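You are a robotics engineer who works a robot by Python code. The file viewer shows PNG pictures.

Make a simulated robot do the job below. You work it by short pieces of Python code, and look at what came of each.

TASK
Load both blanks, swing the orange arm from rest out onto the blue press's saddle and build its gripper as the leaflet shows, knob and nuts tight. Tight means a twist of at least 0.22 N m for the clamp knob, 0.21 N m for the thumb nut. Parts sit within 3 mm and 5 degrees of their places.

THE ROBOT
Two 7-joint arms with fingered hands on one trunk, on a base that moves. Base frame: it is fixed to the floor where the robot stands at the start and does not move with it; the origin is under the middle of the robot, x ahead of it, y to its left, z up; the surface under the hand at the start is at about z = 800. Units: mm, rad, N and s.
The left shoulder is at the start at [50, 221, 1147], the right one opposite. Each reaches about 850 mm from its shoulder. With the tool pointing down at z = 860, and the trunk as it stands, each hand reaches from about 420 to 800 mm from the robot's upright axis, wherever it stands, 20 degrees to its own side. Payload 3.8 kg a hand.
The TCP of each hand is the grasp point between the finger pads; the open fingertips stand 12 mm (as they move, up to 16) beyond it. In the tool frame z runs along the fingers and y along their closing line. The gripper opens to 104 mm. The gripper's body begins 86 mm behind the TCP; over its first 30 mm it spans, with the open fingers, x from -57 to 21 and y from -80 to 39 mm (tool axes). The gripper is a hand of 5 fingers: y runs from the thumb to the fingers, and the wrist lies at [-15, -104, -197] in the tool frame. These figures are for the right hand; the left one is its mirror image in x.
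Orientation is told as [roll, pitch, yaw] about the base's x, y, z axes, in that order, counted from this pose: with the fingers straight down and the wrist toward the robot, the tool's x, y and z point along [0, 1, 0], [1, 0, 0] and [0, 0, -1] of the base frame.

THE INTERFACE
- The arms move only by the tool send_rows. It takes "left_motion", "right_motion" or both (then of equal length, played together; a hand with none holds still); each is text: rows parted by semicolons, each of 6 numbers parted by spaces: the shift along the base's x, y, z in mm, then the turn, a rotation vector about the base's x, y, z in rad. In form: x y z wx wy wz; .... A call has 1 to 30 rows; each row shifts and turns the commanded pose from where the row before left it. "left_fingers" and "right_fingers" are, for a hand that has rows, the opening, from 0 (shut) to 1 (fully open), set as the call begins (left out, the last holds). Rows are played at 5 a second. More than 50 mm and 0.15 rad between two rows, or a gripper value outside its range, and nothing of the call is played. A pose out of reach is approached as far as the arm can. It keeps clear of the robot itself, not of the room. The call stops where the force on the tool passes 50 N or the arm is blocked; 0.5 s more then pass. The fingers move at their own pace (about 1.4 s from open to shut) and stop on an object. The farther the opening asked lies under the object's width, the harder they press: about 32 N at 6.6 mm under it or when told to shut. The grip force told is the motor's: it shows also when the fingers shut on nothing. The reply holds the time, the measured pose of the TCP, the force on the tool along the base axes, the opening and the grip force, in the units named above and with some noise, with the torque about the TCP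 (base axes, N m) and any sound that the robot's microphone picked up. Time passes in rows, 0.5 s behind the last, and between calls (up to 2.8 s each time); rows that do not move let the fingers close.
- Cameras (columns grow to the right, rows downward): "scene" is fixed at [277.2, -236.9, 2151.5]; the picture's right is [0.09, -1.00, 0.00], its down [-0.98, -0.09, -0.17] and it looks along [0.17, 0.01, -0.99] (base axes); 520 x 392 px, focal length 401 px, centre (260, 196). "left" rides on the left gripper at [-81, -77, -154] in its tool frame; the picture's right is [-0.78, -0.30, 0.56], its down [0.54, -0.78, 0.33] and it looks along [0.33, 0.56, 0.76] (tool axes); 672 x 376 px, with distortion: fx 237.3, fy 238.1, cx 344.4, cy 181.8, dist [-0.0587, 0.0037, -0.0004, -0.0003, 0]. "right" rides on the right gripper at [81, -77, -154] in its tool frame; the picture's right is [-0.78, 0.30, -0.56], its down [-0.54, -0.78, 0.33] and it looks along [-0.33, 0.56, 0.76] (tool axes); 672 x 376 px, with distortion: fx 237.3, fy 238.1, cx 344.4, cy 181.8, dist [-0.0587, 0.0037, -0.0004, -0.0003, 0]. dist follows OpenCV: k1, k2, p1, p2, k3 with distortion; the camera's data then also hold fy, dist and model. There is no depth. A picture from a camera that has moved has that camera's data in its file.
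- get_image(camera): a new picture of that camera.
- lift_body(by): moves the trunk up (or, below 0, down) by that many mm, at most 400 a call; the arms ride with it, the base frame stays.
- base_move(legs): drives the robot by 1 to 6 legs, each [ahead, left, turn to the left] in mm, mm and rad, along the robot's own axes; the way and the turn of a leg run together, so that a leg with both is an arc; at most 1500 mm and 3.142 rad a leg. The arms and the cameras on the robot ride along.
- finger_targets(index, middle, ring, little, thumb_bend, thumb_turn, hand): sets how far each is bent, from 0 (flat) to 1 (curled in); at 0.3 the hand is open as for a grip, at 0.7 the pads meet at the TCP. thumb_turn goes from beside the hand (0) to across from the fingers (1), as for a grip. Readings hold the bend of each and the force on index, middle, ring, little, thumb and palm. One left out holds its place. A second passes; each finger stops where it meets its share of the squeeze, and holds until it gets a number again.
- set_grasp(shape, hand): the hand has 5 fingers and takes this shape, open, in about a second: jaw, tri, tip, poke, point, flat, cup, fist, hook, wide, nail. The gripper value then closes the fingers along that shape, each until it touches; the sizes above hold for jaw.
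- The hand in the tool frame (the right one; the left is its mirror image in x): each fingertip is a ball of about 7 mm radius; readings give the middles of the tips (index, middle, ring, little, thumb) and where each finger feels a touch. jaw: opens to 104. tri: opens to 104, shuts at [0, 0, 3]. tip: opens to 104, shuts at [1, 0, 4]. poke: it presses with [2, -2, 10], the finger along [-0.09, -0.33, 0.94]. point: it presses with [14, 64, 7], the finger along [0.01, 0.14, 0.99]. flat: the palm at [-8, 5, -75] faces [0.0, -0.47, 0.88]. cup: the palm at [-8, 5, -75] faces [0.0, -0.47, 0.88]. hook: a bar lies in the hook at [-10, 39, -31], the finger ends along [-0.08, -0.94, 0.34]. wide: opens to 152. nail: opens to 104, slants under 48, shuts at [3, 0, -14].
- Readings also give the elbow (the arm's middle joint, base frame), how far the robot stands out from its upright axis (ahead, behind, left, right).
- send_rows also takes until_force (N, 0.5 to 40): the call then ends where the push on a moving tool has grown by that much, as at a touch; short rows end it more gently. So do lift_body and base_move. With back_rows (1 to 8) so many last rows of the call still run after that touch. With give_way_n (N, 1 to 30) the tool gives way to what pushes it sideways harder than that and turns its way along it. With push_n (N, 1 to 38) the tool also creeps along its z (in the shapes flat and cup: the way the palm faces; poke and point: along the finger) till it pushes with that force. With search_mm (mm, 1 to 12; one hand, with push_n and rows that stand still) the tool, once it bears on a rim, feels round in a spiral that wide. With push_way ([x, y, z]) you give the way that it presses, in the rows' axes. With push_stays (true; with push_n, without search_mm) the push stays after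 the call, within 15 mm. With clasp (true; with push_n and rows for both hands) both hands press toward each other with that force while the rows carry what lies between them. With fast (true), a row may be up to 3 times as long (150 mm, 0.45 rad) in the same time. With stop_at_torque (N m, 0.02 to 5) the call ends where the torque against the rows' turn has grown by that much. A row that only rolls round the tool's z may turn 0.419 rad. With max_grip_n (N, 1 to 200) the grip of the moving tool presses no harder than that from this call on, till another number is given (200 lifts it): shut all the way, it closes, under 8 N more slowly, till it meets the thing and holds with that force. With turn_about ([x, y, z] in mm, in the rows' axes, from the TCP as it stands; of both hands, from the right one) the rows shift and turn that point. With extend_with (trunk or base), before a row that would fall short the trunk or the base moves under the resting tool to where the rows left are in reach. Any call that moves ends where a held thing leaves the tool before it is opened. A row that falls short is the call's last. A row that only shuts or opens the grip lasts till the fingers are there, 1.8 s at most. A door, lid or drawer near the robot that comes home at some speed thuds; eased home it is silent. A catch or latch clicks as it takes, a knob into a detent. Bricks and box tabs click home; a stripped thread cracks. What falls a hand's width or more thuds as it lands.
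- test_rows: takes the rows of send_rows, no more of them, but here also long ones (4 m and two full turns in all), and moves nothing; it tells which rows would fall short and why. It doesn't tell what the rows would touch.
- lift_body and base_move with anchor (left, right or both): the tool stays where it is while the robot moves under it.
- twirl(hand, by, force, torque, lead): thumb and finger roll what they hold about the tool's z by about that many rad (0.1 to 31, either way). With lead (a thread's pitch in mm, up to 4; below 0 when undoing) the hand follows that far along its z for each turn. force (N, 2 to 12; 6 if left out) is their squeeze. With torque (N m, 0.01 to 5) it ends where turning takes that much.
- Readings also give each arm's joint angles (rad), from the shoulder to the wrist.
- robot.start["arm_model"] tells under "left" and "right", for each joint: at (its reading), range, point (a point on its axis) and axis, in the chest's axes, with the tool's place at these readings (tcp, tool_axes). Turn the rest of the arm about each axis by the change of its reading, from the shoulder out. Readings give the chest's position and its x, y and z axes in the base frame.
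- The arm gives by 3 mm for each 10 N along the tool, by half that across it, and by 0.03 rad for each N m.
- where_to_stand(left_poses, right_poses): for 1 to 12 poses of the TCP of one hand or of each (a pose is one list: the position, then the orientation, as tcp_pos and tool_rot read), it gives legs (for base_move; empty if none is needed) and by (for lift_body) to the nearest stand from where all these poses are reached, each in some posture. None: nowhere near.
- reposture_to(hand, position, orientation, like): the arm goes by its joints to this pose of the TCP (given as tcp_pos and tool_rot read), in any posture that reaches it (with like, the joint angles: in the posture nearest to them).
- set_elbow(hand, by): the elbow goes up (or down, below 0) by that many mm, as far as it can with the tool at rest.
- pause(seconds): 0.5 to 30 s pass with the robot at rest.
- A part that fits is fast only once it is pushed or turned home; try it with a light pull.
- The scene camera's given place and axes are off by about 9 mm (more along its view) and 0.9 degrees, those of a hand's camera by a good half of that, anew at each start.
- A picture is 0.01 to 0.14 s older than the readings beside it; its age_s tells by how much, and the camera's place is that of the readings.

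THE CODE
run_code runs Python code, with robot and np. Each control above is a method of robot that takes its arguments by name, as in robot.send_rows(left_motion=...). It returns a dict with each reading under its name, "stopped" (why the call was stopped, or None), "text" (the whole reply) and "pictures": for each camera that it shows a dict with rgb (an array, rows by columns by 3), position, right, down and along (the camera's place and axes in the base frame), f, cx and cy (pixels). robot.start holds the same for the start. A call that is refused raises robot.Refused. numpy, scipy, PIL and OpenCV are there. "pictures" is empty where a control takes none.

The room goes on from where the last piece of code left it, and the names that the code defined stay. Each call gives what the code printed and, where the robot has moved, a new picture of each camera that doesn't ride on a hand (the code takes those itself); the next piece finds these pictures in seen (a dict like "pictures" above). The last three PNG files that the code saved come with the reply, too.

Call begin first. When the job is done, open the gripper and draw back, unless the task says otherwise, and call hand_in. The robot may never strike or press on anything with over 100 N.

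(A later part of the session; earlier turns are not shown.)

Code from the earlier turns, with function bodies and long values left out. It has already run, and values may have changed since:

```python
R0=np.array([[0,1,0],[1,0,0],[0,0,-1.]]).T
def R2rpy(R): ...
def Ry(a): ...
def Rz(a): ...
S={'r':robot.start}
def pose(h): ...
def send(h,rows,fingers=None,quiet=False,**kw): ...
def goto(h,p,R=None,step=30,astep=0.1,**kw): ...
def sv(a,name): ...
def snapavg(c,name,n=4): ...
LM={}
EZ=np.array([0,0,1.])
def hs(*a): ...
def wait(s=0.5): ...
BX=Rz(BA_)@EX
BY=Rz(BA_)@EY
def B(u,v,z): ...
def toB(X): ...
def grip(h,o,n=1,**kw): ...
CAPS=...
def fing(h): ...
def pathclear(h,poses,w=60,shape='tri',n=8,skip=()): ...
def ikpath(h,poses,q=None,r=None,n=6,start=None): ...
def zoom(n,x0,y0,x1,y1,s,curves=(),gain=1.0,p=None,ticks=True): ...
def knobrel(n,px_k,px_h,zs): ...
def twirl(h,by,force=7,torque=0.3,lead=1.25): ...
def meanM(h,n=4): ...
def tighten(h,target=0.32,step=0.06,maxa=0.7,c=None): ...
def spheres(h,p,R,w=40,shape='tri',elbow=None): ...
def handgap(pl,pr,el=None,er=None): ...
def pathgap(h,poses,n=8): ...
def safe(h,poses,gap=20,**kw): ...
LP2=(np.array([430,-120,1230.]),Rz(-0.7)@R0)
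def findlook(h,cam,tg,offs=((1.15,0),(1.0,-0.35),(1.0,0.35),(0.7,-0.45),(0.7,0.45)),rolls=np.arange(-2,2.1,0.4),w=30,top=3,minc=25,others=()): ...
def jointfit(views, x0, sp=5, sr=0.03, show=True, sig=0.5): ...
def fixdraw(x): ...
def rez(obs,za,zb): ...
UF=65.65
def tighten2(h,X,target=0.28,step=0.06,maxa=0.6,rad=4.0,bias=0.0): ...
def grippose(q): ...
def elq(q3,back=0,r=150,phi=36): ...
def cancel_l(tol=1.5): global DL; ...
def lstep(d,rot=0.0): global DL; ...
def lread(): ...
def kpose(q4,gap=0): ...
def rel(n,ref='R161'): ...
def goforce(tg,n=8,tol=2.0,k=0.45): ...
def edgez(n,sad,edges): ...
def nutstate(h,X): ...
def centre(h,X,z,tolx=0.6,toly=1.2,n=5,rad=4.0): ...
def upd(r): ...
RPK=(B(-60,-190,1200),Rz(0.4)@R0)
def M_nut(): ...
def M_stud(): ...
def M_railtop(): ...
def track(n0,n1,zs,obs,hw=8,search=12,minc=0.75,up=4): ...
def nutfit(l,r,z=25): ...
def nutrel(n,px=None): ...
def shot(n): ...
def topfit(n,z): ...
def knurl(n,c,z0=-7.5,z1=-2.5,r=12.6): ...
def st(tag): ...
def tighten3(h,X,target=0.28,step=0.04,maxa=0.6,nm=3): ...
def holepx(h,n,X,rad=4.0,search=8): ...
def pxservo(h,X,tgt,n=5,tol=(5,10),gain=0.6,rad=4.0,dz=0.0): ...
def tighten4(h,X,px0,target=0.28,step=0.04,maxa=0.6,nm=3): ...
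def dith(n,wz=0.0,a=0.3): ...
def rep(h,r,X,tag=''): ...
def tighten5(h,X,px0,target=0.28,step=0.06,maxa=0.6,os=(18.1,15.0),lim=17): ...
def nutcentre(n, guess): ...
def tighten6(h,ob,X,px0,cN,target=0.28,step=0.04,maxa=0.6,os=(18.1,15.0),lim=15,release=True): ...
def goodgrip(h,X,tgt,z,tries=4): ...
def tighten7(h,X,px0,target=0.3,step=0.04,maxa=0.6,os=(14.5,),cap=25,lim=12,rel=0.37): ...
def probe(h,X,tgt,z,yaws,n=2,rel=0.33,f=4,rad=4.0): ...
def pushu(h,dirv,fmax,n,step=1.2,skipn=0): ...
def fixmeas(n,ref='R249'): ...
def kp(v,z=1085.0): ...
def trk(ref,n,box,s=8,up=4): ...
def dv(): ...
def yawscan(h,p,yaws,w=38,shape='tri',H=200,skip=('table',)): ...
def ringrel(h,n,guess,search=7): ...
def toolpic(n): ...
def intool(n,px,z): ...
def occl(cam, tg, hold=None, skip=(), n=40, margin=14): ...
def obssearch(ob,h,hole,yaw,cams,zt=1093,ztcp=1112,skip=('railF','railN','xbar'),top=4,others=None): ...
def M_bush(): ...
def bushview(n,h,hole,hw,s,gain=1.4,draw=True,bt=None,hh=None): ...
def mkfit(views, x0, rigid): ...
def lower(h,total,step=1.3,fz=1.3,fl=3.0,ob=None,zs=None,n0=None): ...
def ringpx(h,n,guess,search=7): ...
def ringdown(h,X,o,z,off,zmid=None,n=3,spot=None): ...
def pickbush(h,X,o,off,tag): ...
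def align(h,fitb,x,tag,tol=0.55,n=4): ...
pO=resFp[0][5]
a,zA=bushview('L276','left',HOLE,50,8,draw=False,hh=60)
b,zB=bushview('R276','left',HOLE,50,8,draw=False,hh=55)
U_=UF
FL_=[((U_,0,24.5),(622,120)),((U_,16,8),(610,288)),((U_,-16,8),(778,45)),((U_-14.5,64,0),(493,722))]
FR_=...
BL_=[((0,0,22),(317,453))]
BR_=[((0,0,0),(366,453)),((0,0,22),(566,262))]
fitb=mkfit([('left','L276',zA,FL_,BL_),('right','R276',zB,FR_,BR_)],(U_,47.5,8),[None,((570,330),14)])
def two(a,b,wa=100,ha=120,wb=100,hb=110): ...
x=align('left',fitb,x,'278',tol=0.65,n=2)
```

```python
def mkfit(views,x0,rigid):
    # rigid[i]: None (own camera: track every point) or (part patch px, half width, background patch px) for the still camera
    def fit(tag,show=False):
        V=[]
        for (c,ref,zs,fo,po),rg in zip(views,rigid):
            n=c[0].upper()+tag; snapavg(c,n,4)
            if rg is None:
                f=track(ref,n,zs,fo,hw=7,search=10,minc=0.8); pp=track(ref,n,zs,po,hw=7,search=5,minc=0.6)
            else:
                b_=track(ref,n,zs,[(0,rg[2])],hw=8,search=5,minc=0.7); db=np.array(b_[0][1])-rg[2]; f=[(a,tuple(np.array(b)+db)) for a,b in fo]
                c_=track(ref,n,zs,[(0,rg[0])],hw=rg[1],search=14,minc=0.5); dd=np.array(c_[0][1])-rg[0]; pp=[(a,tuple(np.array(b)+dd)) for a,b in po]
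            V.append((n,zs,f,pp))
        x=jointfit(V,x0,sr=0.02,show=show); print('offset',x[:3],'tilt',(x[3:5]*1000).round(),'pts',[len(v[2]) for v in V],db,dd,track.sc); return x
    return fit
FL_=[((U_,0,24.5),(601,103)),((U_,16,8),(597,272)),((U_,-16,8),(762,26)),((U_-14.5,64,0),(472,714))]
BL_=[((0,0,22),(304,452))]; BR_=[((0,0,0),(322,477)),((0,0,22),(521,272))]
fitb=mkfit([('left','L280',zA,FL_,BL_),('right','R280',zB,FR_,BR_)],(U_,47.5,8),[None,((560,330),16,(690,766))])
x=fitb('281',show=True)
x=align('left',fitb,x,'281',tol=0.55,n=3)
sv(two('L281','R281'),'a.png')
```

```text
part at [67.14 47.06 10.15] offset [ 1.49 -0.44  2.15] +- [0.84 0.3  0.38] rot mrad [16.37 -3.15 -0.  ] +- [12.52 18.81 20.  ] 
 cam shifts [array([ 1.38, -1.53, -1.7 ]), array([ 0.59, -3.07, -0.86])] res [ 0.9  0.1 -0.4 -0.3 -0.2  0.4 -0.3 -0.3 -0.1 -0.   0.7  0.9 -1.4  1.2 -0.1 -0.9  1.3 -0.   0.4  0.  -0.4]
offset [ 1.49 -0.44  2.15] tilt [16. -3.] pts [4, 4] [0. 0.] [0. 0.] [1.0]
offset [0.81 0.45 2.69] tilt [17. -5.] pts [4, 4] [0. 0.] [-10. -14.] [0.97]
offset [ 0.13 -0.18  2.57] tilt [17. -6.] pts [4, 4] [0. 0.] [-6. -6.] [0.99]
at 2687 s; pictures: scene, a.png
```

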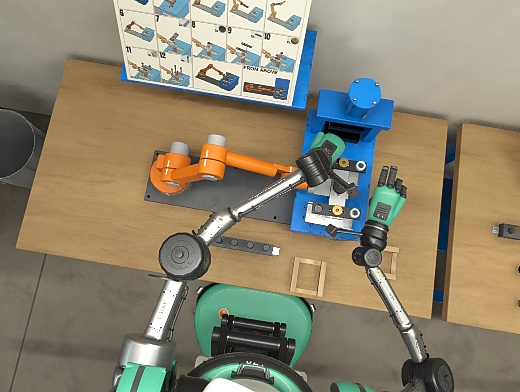

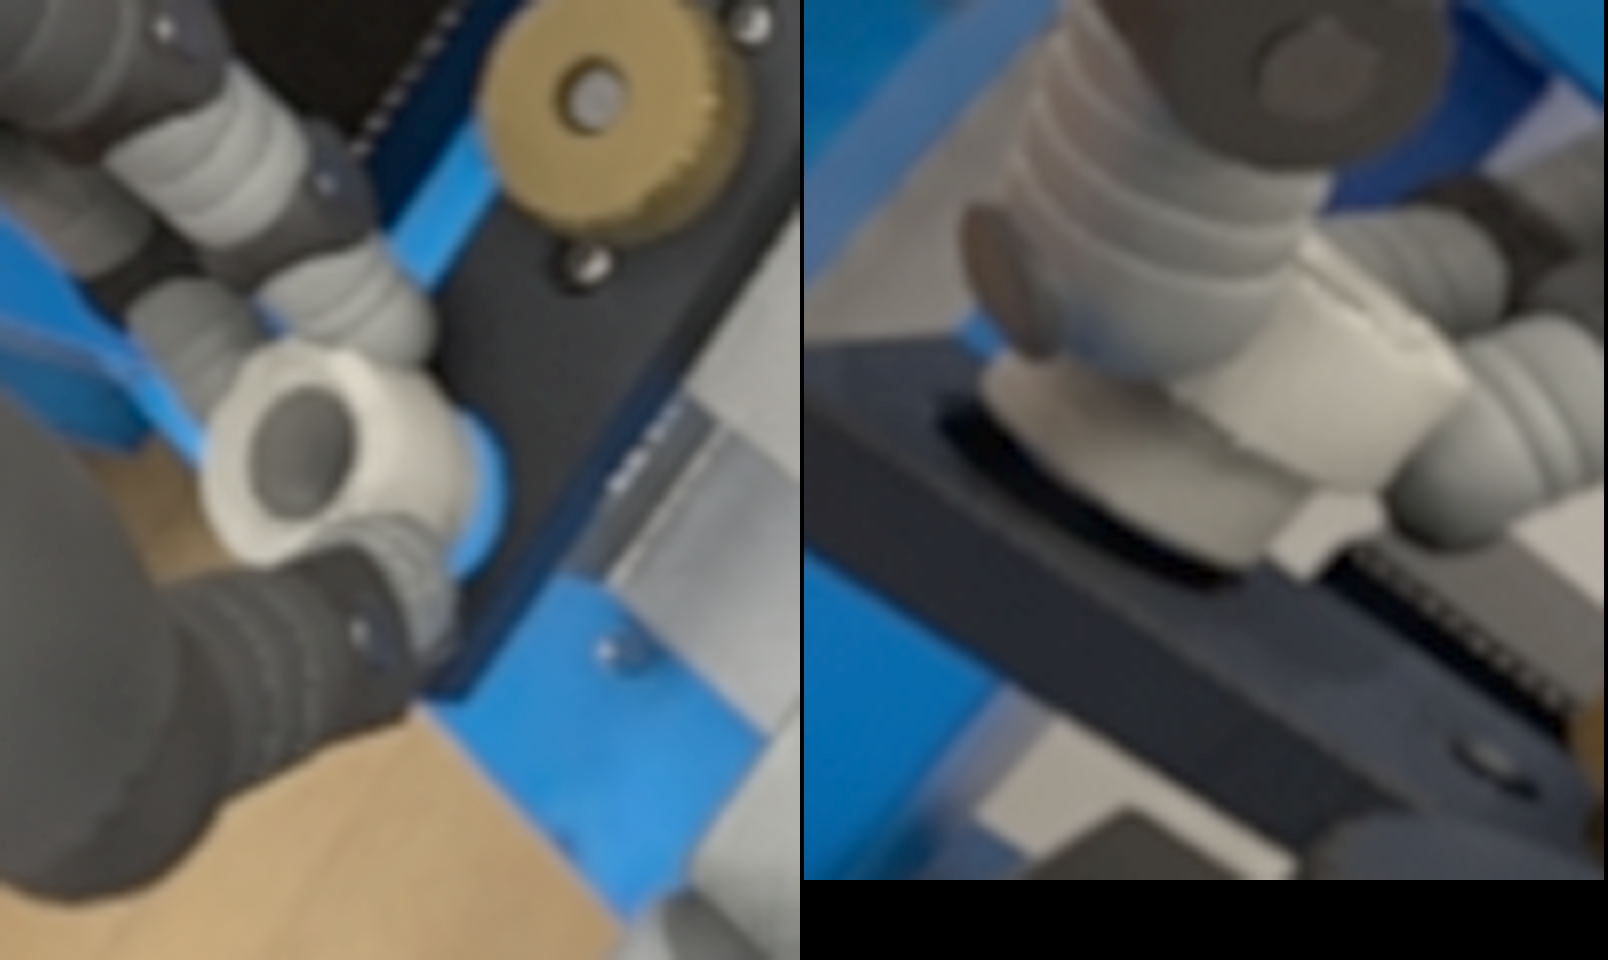

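```python
send('left',[np.r_[BY*0.5-EZ*1.0,0,0,0]],quiet=True); wait(0.5); x=fitb('282')
ok,d=lower('left',x[2]+6.0,step=1.5)
if ok or d>x[2]+3.5:
    grip('left',0.22,n=3); grip('left',0.32,n=3); fing('left')
snapavg('right','R283',3); snapavg('left','L283',3)
sv(two('L283','R283'),'a.png')
```

```text
offset [0.14 0.78 1.97] tilt [19. -7.] pts [4, 4] [0. 0.] [-24. -10.] [0.99]
down 1.5 [  63.14   49.48 1109.5 ] F [ 0.12 -0.16 -0.08] w 15.1
down 3.0 [  63.98   48.93 1109.3 ] F [-0.28 -0.03 -0.16] w 15.1
down 4.5 [  62.97   48.97 1106.7 ] F [ 0.15 -0.28  0.27] w 15.1
down 6.0 [  62.8    48.56 1105.9 ] F [-0.13  0.32 -0.01] w 13.8
down 7.5 [  63.34   47.89 1104.2 ] F [-0.12  0.41 -0.26] w 13.4
down 8.0 [  62.67   49.05 1103.  ] F [-0.25 -0.06  0.21] w 12.3
left w 33.0 g 0.1 ff [0.0, 0.1, 0.0, 0.0, 0.1, 0.0] tips [[-9.6, 23.8, 3.8], [8.4, 23.1, 4.2], [-0.3, -24.6, 2.6]] F [0.13, -0.03, 0.23] M [0.01, 0.01, 0.01]
at 2698 s; pictures: scene, a.png
```

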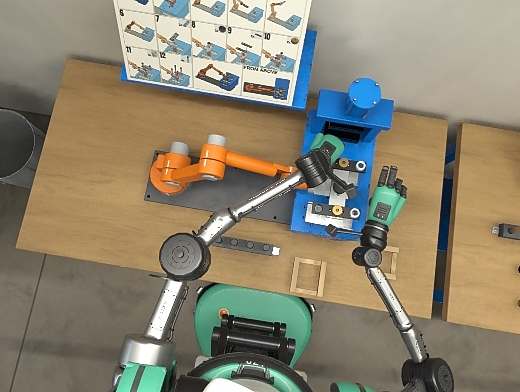

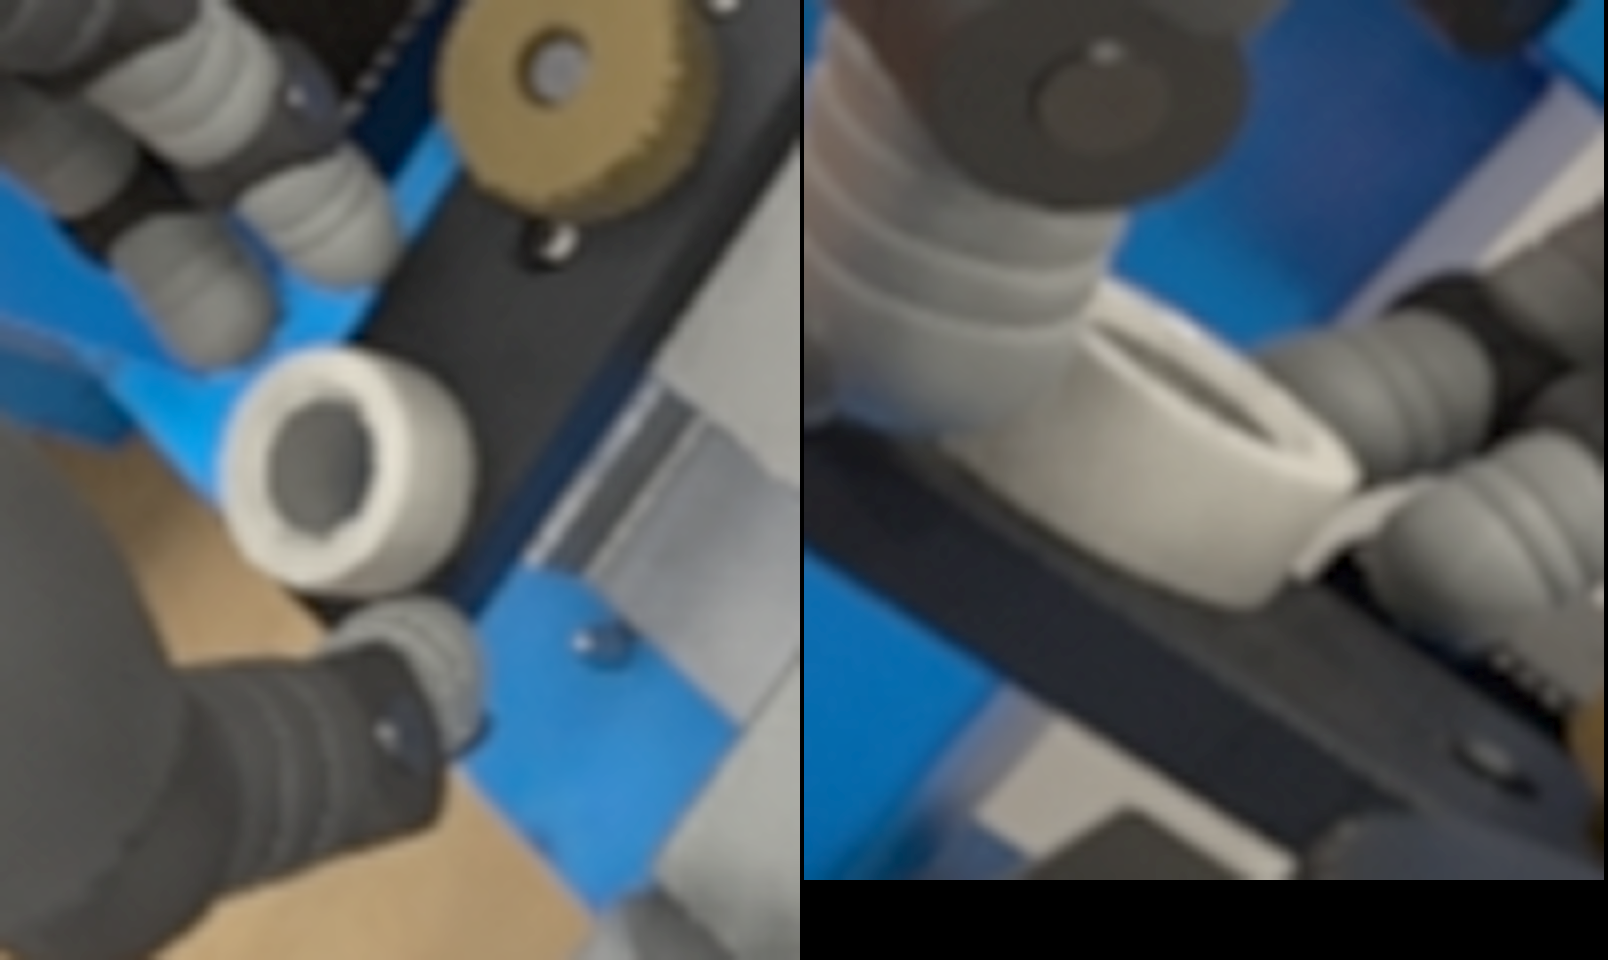

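```python
r=send('left',[np.r_[0,0,8,0,0,0]]*7,until_force=3)
CAPS['bushFp']=(np.array([UF,47.5,1090.]),np.array([UF,47.5,1091.]),13)
print(toB(pose('left')[0]), toB(pose('right')[0]))
import inspect
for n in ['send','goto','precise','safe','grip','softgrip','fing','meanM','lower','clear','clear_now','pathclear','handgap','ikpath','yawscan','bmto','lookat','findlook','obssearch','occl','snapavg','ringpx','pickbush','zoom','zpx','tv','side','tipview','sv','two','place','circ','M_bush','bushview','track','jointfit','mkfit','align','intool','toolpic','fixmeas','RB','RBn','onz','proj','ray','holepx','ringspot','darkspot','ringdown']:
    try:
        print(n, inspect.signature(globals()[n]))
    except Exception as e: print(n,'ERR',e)
print(list(CAPS.keys()))
print(LM.keys())
```

```text
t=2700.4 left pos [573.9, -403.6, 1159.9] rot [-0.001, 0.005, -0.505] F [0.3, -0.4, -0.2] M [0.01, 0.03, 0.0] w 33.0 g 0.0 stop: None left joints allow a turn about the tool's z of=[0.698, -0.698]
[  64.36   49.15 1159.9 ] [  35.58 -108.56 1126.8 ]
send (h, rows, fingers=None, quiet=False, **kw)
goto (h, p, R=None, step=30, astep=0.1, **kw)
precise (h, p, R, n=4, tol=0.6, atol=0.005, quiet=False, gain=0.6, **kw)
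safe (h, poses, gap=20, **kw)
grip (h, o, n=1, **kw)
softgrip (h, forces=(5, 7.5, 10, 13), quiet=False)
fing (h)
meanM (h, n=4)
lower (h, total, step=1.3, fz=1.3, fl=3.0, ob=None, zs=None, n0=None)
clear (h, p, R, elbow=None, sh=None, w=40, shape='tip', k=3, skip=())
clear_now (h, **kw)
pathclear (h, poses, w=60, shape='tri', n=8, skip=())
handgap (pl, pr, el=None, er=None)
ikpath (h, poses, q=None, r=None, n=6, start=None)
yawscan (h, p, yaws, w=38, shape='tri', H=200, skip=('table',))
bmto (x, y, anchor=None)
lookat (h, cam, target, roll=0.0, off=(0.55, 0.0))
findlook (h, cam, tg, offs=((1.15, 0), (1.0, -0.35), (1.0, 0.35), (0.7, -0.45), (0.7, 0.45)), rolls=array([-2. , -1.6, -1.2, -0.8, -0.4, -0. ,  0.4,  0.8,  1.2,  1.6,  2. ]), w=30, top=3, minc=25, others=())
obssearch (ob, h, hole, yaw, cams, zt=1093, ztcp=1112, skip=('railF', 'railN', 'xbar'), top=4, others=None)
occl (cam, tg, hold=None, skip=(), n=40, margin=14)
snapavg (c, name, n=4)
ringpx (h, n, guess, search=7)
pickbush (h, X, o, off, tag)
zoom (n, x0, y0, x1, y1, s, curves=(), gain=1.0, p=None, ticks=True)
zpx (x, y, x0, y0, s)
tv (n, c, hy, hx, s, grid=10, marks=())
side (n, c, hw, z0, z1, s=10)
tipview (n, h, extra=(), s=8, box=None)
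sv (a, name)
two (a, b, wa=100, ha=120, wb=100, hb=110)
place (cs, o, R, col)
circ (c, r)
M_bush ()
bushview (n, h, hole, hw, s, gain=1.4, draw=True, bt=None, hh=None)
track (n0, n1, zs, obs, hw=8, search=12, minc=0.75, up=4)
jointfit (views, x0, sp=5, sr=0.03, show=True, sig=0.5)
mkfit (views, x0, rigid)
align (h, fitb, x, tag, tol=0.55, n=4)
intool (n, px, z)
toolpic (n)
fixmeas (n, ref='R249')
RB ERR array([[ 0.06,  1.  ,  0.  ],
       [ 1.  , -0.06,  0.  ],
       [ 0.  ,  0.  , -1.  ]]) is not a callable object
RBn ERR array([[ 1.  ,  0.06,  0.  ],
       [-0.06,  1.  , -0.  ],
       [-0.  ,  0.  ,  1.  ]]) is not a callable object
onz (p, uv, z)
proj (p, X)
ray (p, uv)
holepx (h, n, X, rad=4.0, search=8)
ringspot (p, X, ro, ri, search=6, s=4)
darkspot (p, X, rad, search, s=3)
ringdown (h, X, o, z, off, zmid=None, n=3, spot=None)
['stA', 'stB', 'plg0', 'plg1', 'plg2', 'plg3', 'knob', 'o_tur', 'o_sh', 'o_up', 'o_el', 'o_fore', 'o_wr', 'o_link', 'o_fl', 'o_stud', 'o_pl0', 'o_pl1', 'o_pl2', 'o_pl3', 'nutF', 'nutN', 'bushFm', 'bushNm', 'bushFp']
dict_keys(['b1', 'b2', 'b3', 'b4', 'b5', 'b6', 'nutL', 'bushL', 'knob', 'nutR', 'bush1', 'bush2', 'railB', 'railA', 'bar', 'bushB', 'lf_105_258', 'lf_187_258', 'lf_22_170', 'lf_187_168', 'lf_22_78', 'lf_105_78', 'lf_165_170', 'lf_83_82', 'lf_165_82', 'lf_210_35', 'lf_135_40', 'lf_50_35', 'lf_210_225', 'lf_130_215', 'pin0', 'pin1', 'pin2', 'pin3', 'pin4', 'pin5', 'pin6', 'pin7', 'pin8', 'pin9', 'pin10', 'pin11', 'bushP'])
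at 2700 s; pictures: scene
```

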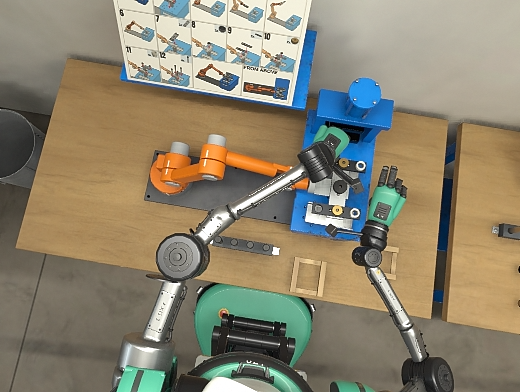

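```python
for n in ['RPK','LPARK','LP2','pO','pW','pF','pN','pLow','pRN','pV1']:
    p=globals()[n]; print(n, toB(p[0]), R2rpy(p[1]))
print(LM['bushP'], toB(LM['bushP']) )
```

```text
RPK [ -60. -190. 1200.] [0.  0.  0.4]
LPARK [-110.31  473.03 1230.  ] [ 0.   0.  -0.9]
LP2 [ -96.31  323.6  1230.  ] [ 0.   0.  -0.7]
pO [  36.89 -109.41 1125.79] [-0.26 -0.9  -0.07]
pW [ -12.93  137.6  1170.02] [ 0.7  -1.17 -0.74]
pF [  48.74  160.75 1188.16] [ 0.84 -1.27 -1.15]
pN [ -27.67  133.56 1155.31] [ 0.47 -1.18 -0.93]
pLow [  -8.4    63.06 1188.22] [ 1.76 -0.53 -1.93]
pRN [  43.57 -100.18 1115.54] [-0.17 -0.98  0.54]
pV1 [  40.  -10. 1165.] [0.  0.  0.8]
[277. -28. 822.] [-254.56  406.24  822.  ]
at 2700 s; pictures: none, as the robot has not moved
```

```python
safe('right',[(pO[0]+np.array([-10,-50,45]),pO[1]),RPK],w=35,shape='tri',minc=15)
t,R=pose('left')
safe('left',[(t+EZ*40,R),LP2],w=35,shape='tri',minc=15)
yawscan('left',LM['bushP'],np.arange(-1.6,0.5,0.2))
print({k:v for k,v in S['r'].items() if 'elbow' in k or 'base' in k or 'chest' in k})
```

```text
hand gap (112, 'cam', 'cam')
right [ 527.6 -609.1 1171.9] elbow [30.5, -717.1, 1162.7] [(82, 'bushNm', 'cam'), (82, 'nutN', 'cam')]
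right [ 435.1 -636.6 1198.7] elbow [47.9, -753.4, 1267.8] [(150, 'bushNm', 'finger'), (151, 'railN', 'finger')]
hand gap (152, 'cam', 'finger')
left [ 574.1 -403.4 1199.3] elbow [268.0, -100.9, 1350.0] [(48, 'cyl', 'finger'), (63, 'shelf', 'knuckle')]
left [ 428.8 -120.6 1231.6] elbow [154.2, 206.6, 1337.7] [(66, 'o_el', 'finger'), (74, 'o_up', 'finger')]
-1.6 margin 0.33 wrist-shoulder 448 (33, 'rack', 'knuckle') [(33, 'rack', 'knuckle'), (43, 'plg0', 'knuckle')]
-1.4 margin 0.27 wrist-shoulder 434 (34, 'rack', 'finger') [(34, 'rack', 'finger'), (50, 'plg0', 'finger')]
-1.2 margin 0.21 wrist-shoulder 420 (31, 'rack', 'finger') [(31, 'rack', 'finger'), (49, 'plg0', 'finger')]
-1.0 margin 0.14 wrist-shoulder 406 (30, 'rack', 'finger') [(30, 'rack', 'finger'), (50, 'plg0', 'finger')]
-0.8 margin 0.07 wrist-shoulder 392 (32, 'rack', 'finger') [(32, 'rack', 'finger'), (49, 'plg0', 'finger')]
-0.6 None
-0.4 None
-0.2 None
-0.0 None
0.2 None
0.4 None
{'left_elbow': [154.2, 206.6, 1337.7], 'right_elbow': [48.4, -754.5, 1268.4], 'chest position': [-65.6, -254.9, 1322.9], 'chest axes': [[0.9987, -0.0489, -0.0122], [0.0489, 0.9988, 0.0003], [0.0122, -0.0009, 0.9999]]}
at 2709 s; pictures: scene
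```

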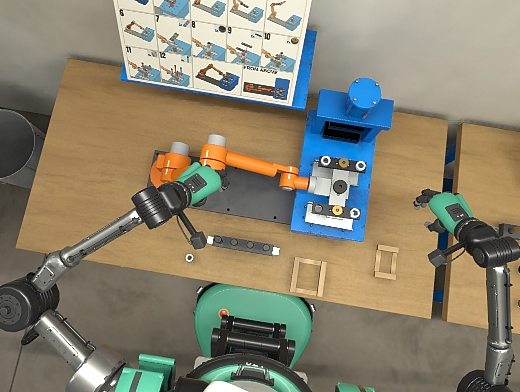

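```python
h='left'; Rb=Rz(-1.3)@R0; N=LM['bushP'].copy()
grip(h,0.37,n=1)
ps=[(np.r_[N[:2],1200],Rz(-1.1)@R0),(np.r_[N[:2],1000],Rb),(np.r_[N[:2],862],Rb)]
print(ikpath(h,ps)[2]); print(pathclear(h,ps,w=40,shape='tri',skip=('table',)))
safe(h,ps,w=40,shape='tri',minc=15,skip=('table',))
wait(0.6)
X,o=ringpx(h,'LbP0',N,9)
sv(zoom('LbP0',240,130,480,376,4,gain=1.2),'a.png')
```

```text
0.12975061729655346
[(65, 'o_el', 'finger'), (103, 'plg0', 'finger'), (48, 'plg0', 'finger')]
hand gap (434, 'cam', 'cam')
left [ 277.4  -27.2 1197.6] elbow [-25.9, 258.8, 1332.7] [(166, 'o_el', 'knuckle'), (174, 'o_up', 'knuckle')]
left [ 277.9  -27.7 1001.2] elbow [14.5, 257.5, 1314.9] [(104, 'plg0', 'finger'), (133, 'plg1', 'finger')]
left [275.6 -27.1 860.8] elbow [69.2, 241.9, 1268.5] [(49, 'rack', 'finger'), (50, 'plg0', 'finger')]
LbP0 score 0.84 ring [275.42 -23.54 822.  ] in tool [ 1.12 -5.28 39.3 ] t [275.5 -27.1 861.3]
at 2716 s; pictures: scene, a.png
```

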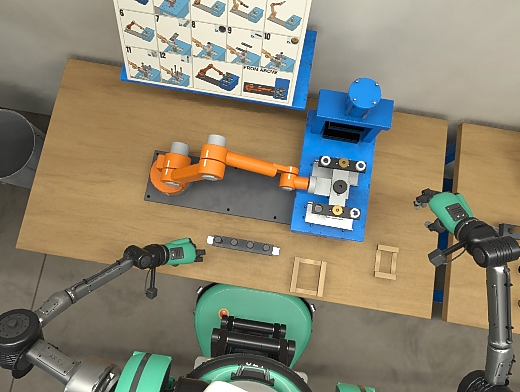

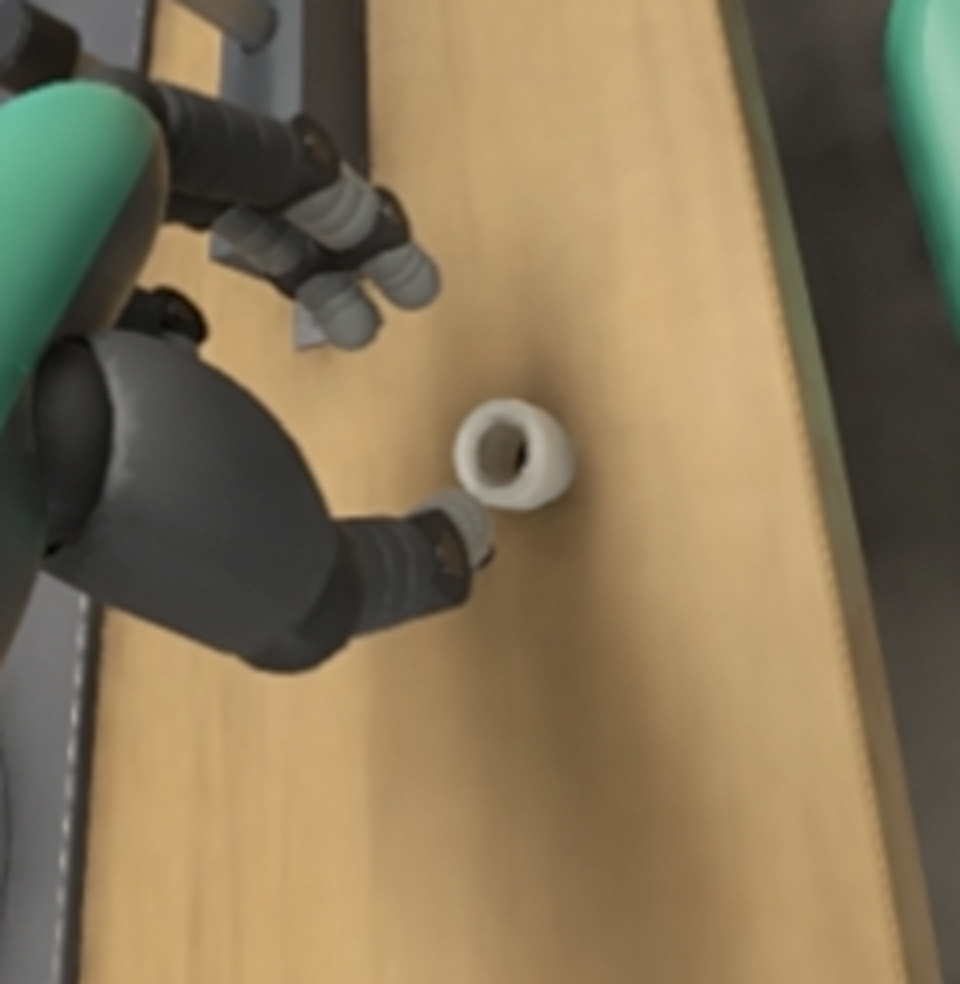

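```python
BT=pickbush(h,X,o,(0.2,-2.0),'LbP1')
print(BT)
```

```text
tmp score 0.76 ring [275.13 -23.85 822.  ] in tool [ 0.24 -3.27 17.7 ] t [276.  -24.3 839.7]
tmp score 0.68 ring [275.97 -22.63 822.  ] in tool [ 1.57 -1.55  1.1 ] t [276.  -24.2 823.1]
tmp score 0.72 ring [274.81 -23.58 822.  ] in tool [-0.41 -2.37 -1.5 ] t [275.5 -24.1 820.5]
left w 19.7 g 5.7 ff [2.4, 3.0, 0.0, 0.0, 5.0, 0.1] tips [[-9.0, 13.9, 3.3], [7.3, 16.6, 4.0], [0.4, -18.6, 2.8]] F [0.01, -0.3, -0.39] M [0.04, -0.03, 0.0] left_touch=[[-6.6, 9.8, 4.6], [6.5, 10.9, 4.0], None, None, [0.4, -13.0, 3.6]]
left w 19.7 g 6.1 ff [2.4, 3.0, 0.0, 0.0, 5.0, 0.0] tips [[-9.0, 13.9, 3.3], [7.3, 16.6, 4.0], [0.4, -18.6, 2.8]] F [0.2, 0.4, 0.01] M [-0.02, 0.0, 0.03] left_touch=[[-5.9, 10.1, 3.8], [5.8, 10.6, 4.0], None, None, [-0.6, -13.7, 2.2]]
LbP1c score 0.32 ring [275.57 -24.13 844.8 ] in tool [ 0.47 -1.72 -1.5 ] t [276.8 -25.2 843.3]
[ 0.47 -1.72 -1.5 ]
at 2729 s; pictures: scene, a.png
```

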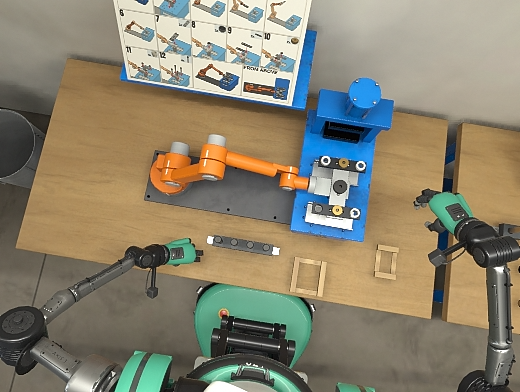

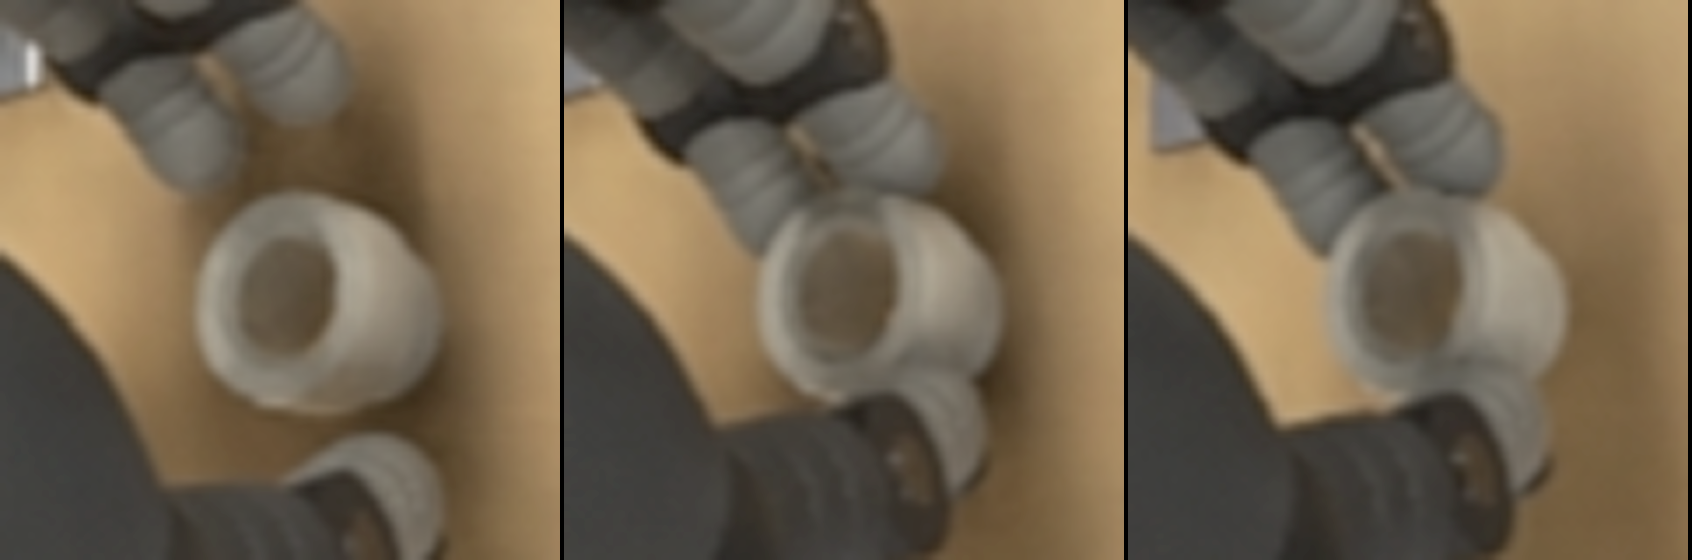

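```python
t,R=pose(h)
safe(h,[(np.r_[t[:2],1000],R),(np.r_[t[:2],1200],Rz(-1.1)@R0)],w=25,shape='tri',minc=15,skip=('table',))
fing(h)
HOLE=(-UF,47.5)
yawscan(h,B(*HOLE,1103),np.arange(-1.6,0.7,0.2),w=33,H=60,skip=('railN',))
```

```text
hand gap (510, 'finger', 'cam')
left [ 274.6  -25.6 1000.2] elbow [9.8, 259.3, 1321.7] [(109, 'plg0', 'finger'), (140, 'plg1', 'finger')]
left [ 278.1  -24.2 1200.8] elbow [-25.9, 259.0, 1344.2] [(168, 'o_el', 'knuckle'), (176, 'o_up', 'knuckle')]
left w 19.7 g 6.0 ff [2.3, 3.0, 0.0, 0.0, 4.9, 0.0] tips [[-9.0, 13.9, 3.3], [7.3, 16.6, 4.0], [0.4, -18.6, 2.8]] F [-0.5, -0.3, -0.2] M [0.02, 0.0, -0.01] left_touch=[[-5.6, 10.2, 4.1], [5.2, 11.5, 4.0], None, None, [0.2, -12.6, 2.7]]
-1.6 margin 0.20 wrist-shoulder 543 (2, 'nutN', 'finger') [(2, 'nutN', 'finger'), (9, 'stA', 'finger')]
-1.4 margin 0.19 wrist-shoulder 524 (0, 'nutN', 'finger') [(0, 'nutN', 'finger'), (6, 'stA', 'finger')]
-1.2 margin 0.18 wrist-shoulder 508 (1, 'nutN', 'finger') [(1, 'nutN', 'finger'), (7, 'stA', 'finger')]
-1.0 margin 0.17 wrist-shoulder 494 (5, 'nutN', 'finger') [(5, 'nutN', 'finger'), (12, 'stA', 'finger')]
-0.8 margin 0.15 wrist-shoulder 485 (10, 'nutN', 'finger') [(10, 'nutN', 'finger'), (17, 'stA', 'finger')]
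-0.6 margin 0.14 wrist-shoulder 481 (16, 'nutN', 'finger') [(16, 'nutN', 'finger'), (24, 'knob', 'finger')]
-0.4 margin 0.13 wrist-shoulder 481 (22, 'nutN', 'finger') [(22, 'nutN', 'finger'), (23, 'knob', 'finger')]
-0.2 margin 0.12 wrist-shoulder 487 (24, 'knob', 'finger') [(24, 'knob', 'finger'), (24, 'o_fl', 'finger')]
-0.0 margin 0.11 wrist-shoulder 497 (23, 'o_fl', 'finger') [(23, 'o_fl', 'finger'), (27, 'knob', 'finger')]
0.2 margin 0.09 wrist-shoulder 511 (24, 'o_fl', 'finger') [(24, 'o_fl', 'finger'), (28, 'o_pl0', 'finger')]
0.4 margin 0.08 wrist-shoulder 529 (23, 'o_fl', 'finger') [(23, 'o_fl', 'finger'), (28, 'nutN', 'thumb')]
0.6 margin 0.06 wrist-shoulder 548 (22, 'nutN', 'thumb') [(22, 'nutN', 'thumb'), (23, 'o_fl', 'finger')]
at 2733 s; pictures: scene
```

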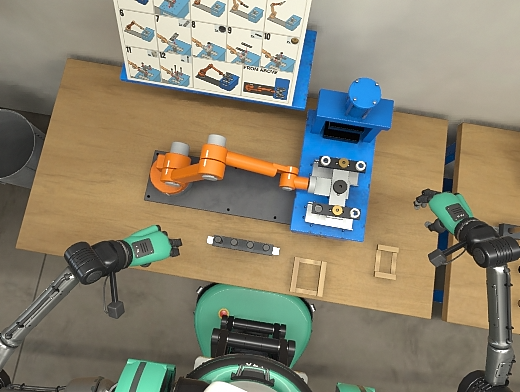

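```python
YAW=-0.4
cams=[(HOLE[0]+d*np.cos(a),HOLE[1]+d*np.sin(a),z) for d in (110,140,170) for a in np.radians([-40,-55,-70,-90,-110,-125,-140,-160,180]) for z in (1120,1145)]
cams=[tuple(np.round(c)) for c in cams]
import time; t0=time.time()
resNp=obssearch('right','left',HOLE,YAW,cams,top=14); print(time.time()-t0)
```

```text
(113, (np.float64(-150.0), np.float64(-23.0), np.float64(1120.0)), (23.0, 'nutN'), (33, 'knob', 'thumb'), 48) [  37.01  -38.54 1151.47] [-0.42 -1.19  0.68]
(113, (np.float64(-169.0), np.float64(10.0), np.float64(1120.0)), (24.8, 'thumb'), (32, 'bushNm', 'thumb'), 34) [   9.23  -32.97 1170.91] [-0.48 -1.33  0.6 ]
(114, (np.float64(-176.0), np.float64(48.0), np.float64(1120.0)), (19.7, 'thumb'), (39, 'bushNm', 'thumb'), 47) [ -37.2   -69.76 1175.43] [-0.89 -1.14  0.45]
(121, (np.float64(-66.0), np.float64(-62.0), np.float64(1145.0)), (5.5, 'nutN'), (29, 'bushNm', 'cam'), 66) [-191.4    32.42 1037.46] [1.41 1.23 0.39]
(122, (np.float64(-103.0), np.float64(-56.0), np.float64(1145.0)), (10.3, 'nutN'), (35, 'bushNm', 'cam'), 77) [-200.45   63.58 1033.6 ] [ 0.71  1.36 -0.69]
(122, (np.float64(-129.0), np.float64(-43.0), np.float64(1145.0)), (17.4, 'nutN'), (34, 'body', 'finger'), 70) [-174.42   95.01 1022.13] [ 1.29  1.11 -0.28]
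(122, (np.float64(-150.0), np.float64(-23.0), np.float64(1145.0)), (24.4, 'nutN'), (37, 'knob', 'thumb'), 37) [  39.77  -30.94 1156.35] [-0.51 -0.98  0.77]
(122, (np.float64(-169.0), np.float64(10.0), np.float64(1145.0)), (19.6, 'thumb'), (34, 'knob', 'thumb'), 28) [  16.18  -27.94 1166.82] [-0.39 -1.13  0.52]
(142, (np.float64(-146.0), np.float64(-67.0), np.float64(1120.0)), (14.0, 'nutN'), (49, 'knob', 'thumb'), 34) [  27.06  -21.22 1184.51] [-0.99 -1.17  1.52]
(142, (np.float64(-173.0), np.float64(-42.0), np.float64(1120.0)), (22.8, 'nutN'), (46, 'bushNm', 'thumb'), 43) [  10.69  -58.3  1166.9 ] [-0.93 -0.95  1.05]
(142, (np.float64(-197.0), np.float64(-0.0), np.float64(1120.0)), (26.0, 'thumb'), (33, 'bushNm', 'thumb'), 43) [ -21.31  -44.64 1177.84] [-0.53 -1.38  0.64]
(143, (np.float64(-206.0), np.float64(48.0), np.float64(1120.0)), (21.3, 'thumb'), (37, 'railN', 'finger'), 79) [ -93.3   -93.81 1061.73] [ 0.74 -0.82 -1.2 ]
(149, (np.float64(-18.0), np.float64(-84.0), np.float64(1145.0)), (7.8, 'nutN'), (30, 'railN', 'thumb'), 82) [-173.54  -41.71 1043.88] [-0.32  1.36 -1.21]
(149, (np.float64(-114.0), np.float64(-84.0), np.float64(1145.0)), (7.9, 'nutN'), (51, 'bushNm', 'cam'), 104) [-205.27   41.85 1035.29] [ 1.1   1.32 -0.3 ]
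9.071434020996094
at 2733 s; pictures: none, as the robot has not moved
```

```python
RH=Rz(YAW)@R0
ps=[(B(-100,300,1220),Rz(-0.7)@R0),(B(-70,120,1190),RH),(B(HOLE[0],HOLE[1]+1.5,1150),RH)]
print(ikpath(h,ps)[2],pathclear(h,ps,w=25,shape='tri'))
safe(h,ps,w=25,shape='tri',minc=15); fing(h)
pO2=resNp[0][5]
po=[(pO2[0]+np.array([-10,-90,50]),pO2[1]),(pO2[0]+np.array([0,-30,15]),pO2[1]),pO2]
print(ikpath('right',po)[2],pathclear('right',po,w=35,shape='tri'),pathgap('right',po))
```

```text
0.18035171359360502 [(67, 'o_el', 'finger'), (67, 'o_el', 'finger'), (54, 'nutN', 'finger')]
hand gap (113, 'cam', 'cam')
left [ 426.1 -143.2 1219.7] elbow [170.9, 190.7, 1318.9] [(67, 'o_el', 'finger'), (75, 'o_up', 'finger')]
left [ 442.8 -325.1 1189.9] elbow [265.8, 42.6, 1321.7] [(99, 'o_wr', 'finger'), (108, 'railN', 'finger')]
left [ 443.4 -396.1 1148.5] elbow [279.0, -22.8, 1306.5] [(52, 'nutN', 'finger'), (55, 'knob', 'finger')]
left w 19.8 g 5.6 ff [2.5, 2.5, 0.0, 0.0, 4.7, 0.1] tips [[-8.9, 15.1, 3.3], [8.8, 16.3, 3.3], [0.7, -18.2, 2.0]] F [0.1, 0.5, -0.6] M [0.02, 0.0, -0.02] left_touch=[[-5.6, 9.9, 3.6], [6.9, 10.5, 4.4], None, None, [-0.5, -11.7, 3.0]]
0.5568368296664148 [(103, 'railN', 'cam'), (56, 'bushFm', 'thumb'), (34, 'bushNm', 'thumb')] (50, 'finger', 'finger')
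at 2738 s; pictures: scene
```

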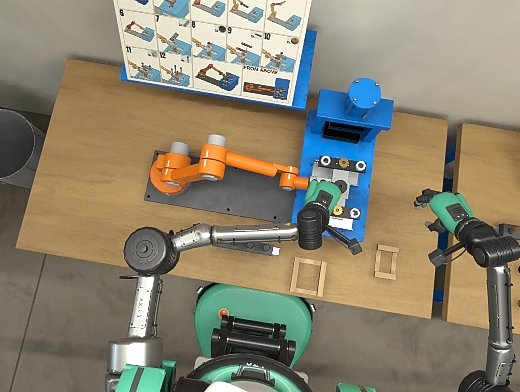

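```python
safe('right',po,w=35,shape='tri',minc=15)
goto(h,B(HOLE[0],HOLE[1]+1.5,1088.5+22+7)-RH@BT,RH,step=8,until_force=3); wait(0.8); fing(h)
snapavg('left','LNp0',4); snapavg('right','RNp0',4)
a,za=bushview('LNp0',h,HOLE,70,7,draw=False); b,zb=bushview('RNp0',h,HOLE,70,7,draw=False)
sv(hs(a,b),'a.png')
a,za=bushview('LNp0',h,HOLE,70,7); b,zb=bushview('RNp0',h,HOLE,70,7)
sv(hs(a,b),'b.png')
```

```text
hand gap (50, 'finger', 'finger')
right [ 531.8 -579.1 1200.9] elbow [1.2, -714.1, 1146.5] [(102, 'railN', 'cam'), (105, 'bushNm', 'cam')]
right [ 540.9 -517.8 1168.4] elbow [17.1, -670.2, 1099.8] [(57, 'bushFm', 'thumb'), (58, 'railF', 'thumb')]
right [ 542.  -492.6 1149.8] elbow [14.5, -644.9, 1082.5] [(33, 'bushNm', 'thumb'), (36, 'knob', 'thumb')]
t=2745.5 left pos [445.2, -398.5, 1117.1] rot [-0.001, -0.002, -0.399] F [0.1, 0.3, 0.1] M [0.05, -0.02, 0.02] w 18.5 g 5.8 stop: None left_touch=[[-5.6, 10.5, 4.1], [6.0, 11.5, 5.0], None, None, [-0.1, -11.4, 3.0]] left joints allow a turn about the tool's z of=[1.92, -1.396]
left w 16.7 g 5.4 ff [2.8, 3.1, 0.1, 0.0, 5.1, 0.1] tips [[-7.9, 13.4, 4.3], [8.7, 14.9, 4.1], [-1.8, -17.5, 2.8]] F [0.35, 0.02, -0.12] M [0.05, 0.0, 0.01] left_touch=[[-6.4, 10.5, 4.1], [6.8, 11.3, 3.3], None, None, [-1.5, -12.8, 2.6]]
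LNp0 zoom (np.int64(283), np.int64(164), 7)
RNp0 zoom (np.int64(55), np.int64(98), 7)
LNp0 zoom (np.int64(283), np.int64(164), 7)
RNp0 zoom (np.int64(55), np.int64(98), 7)
at 2746 s; pictures: scene, a.png, b.png
```

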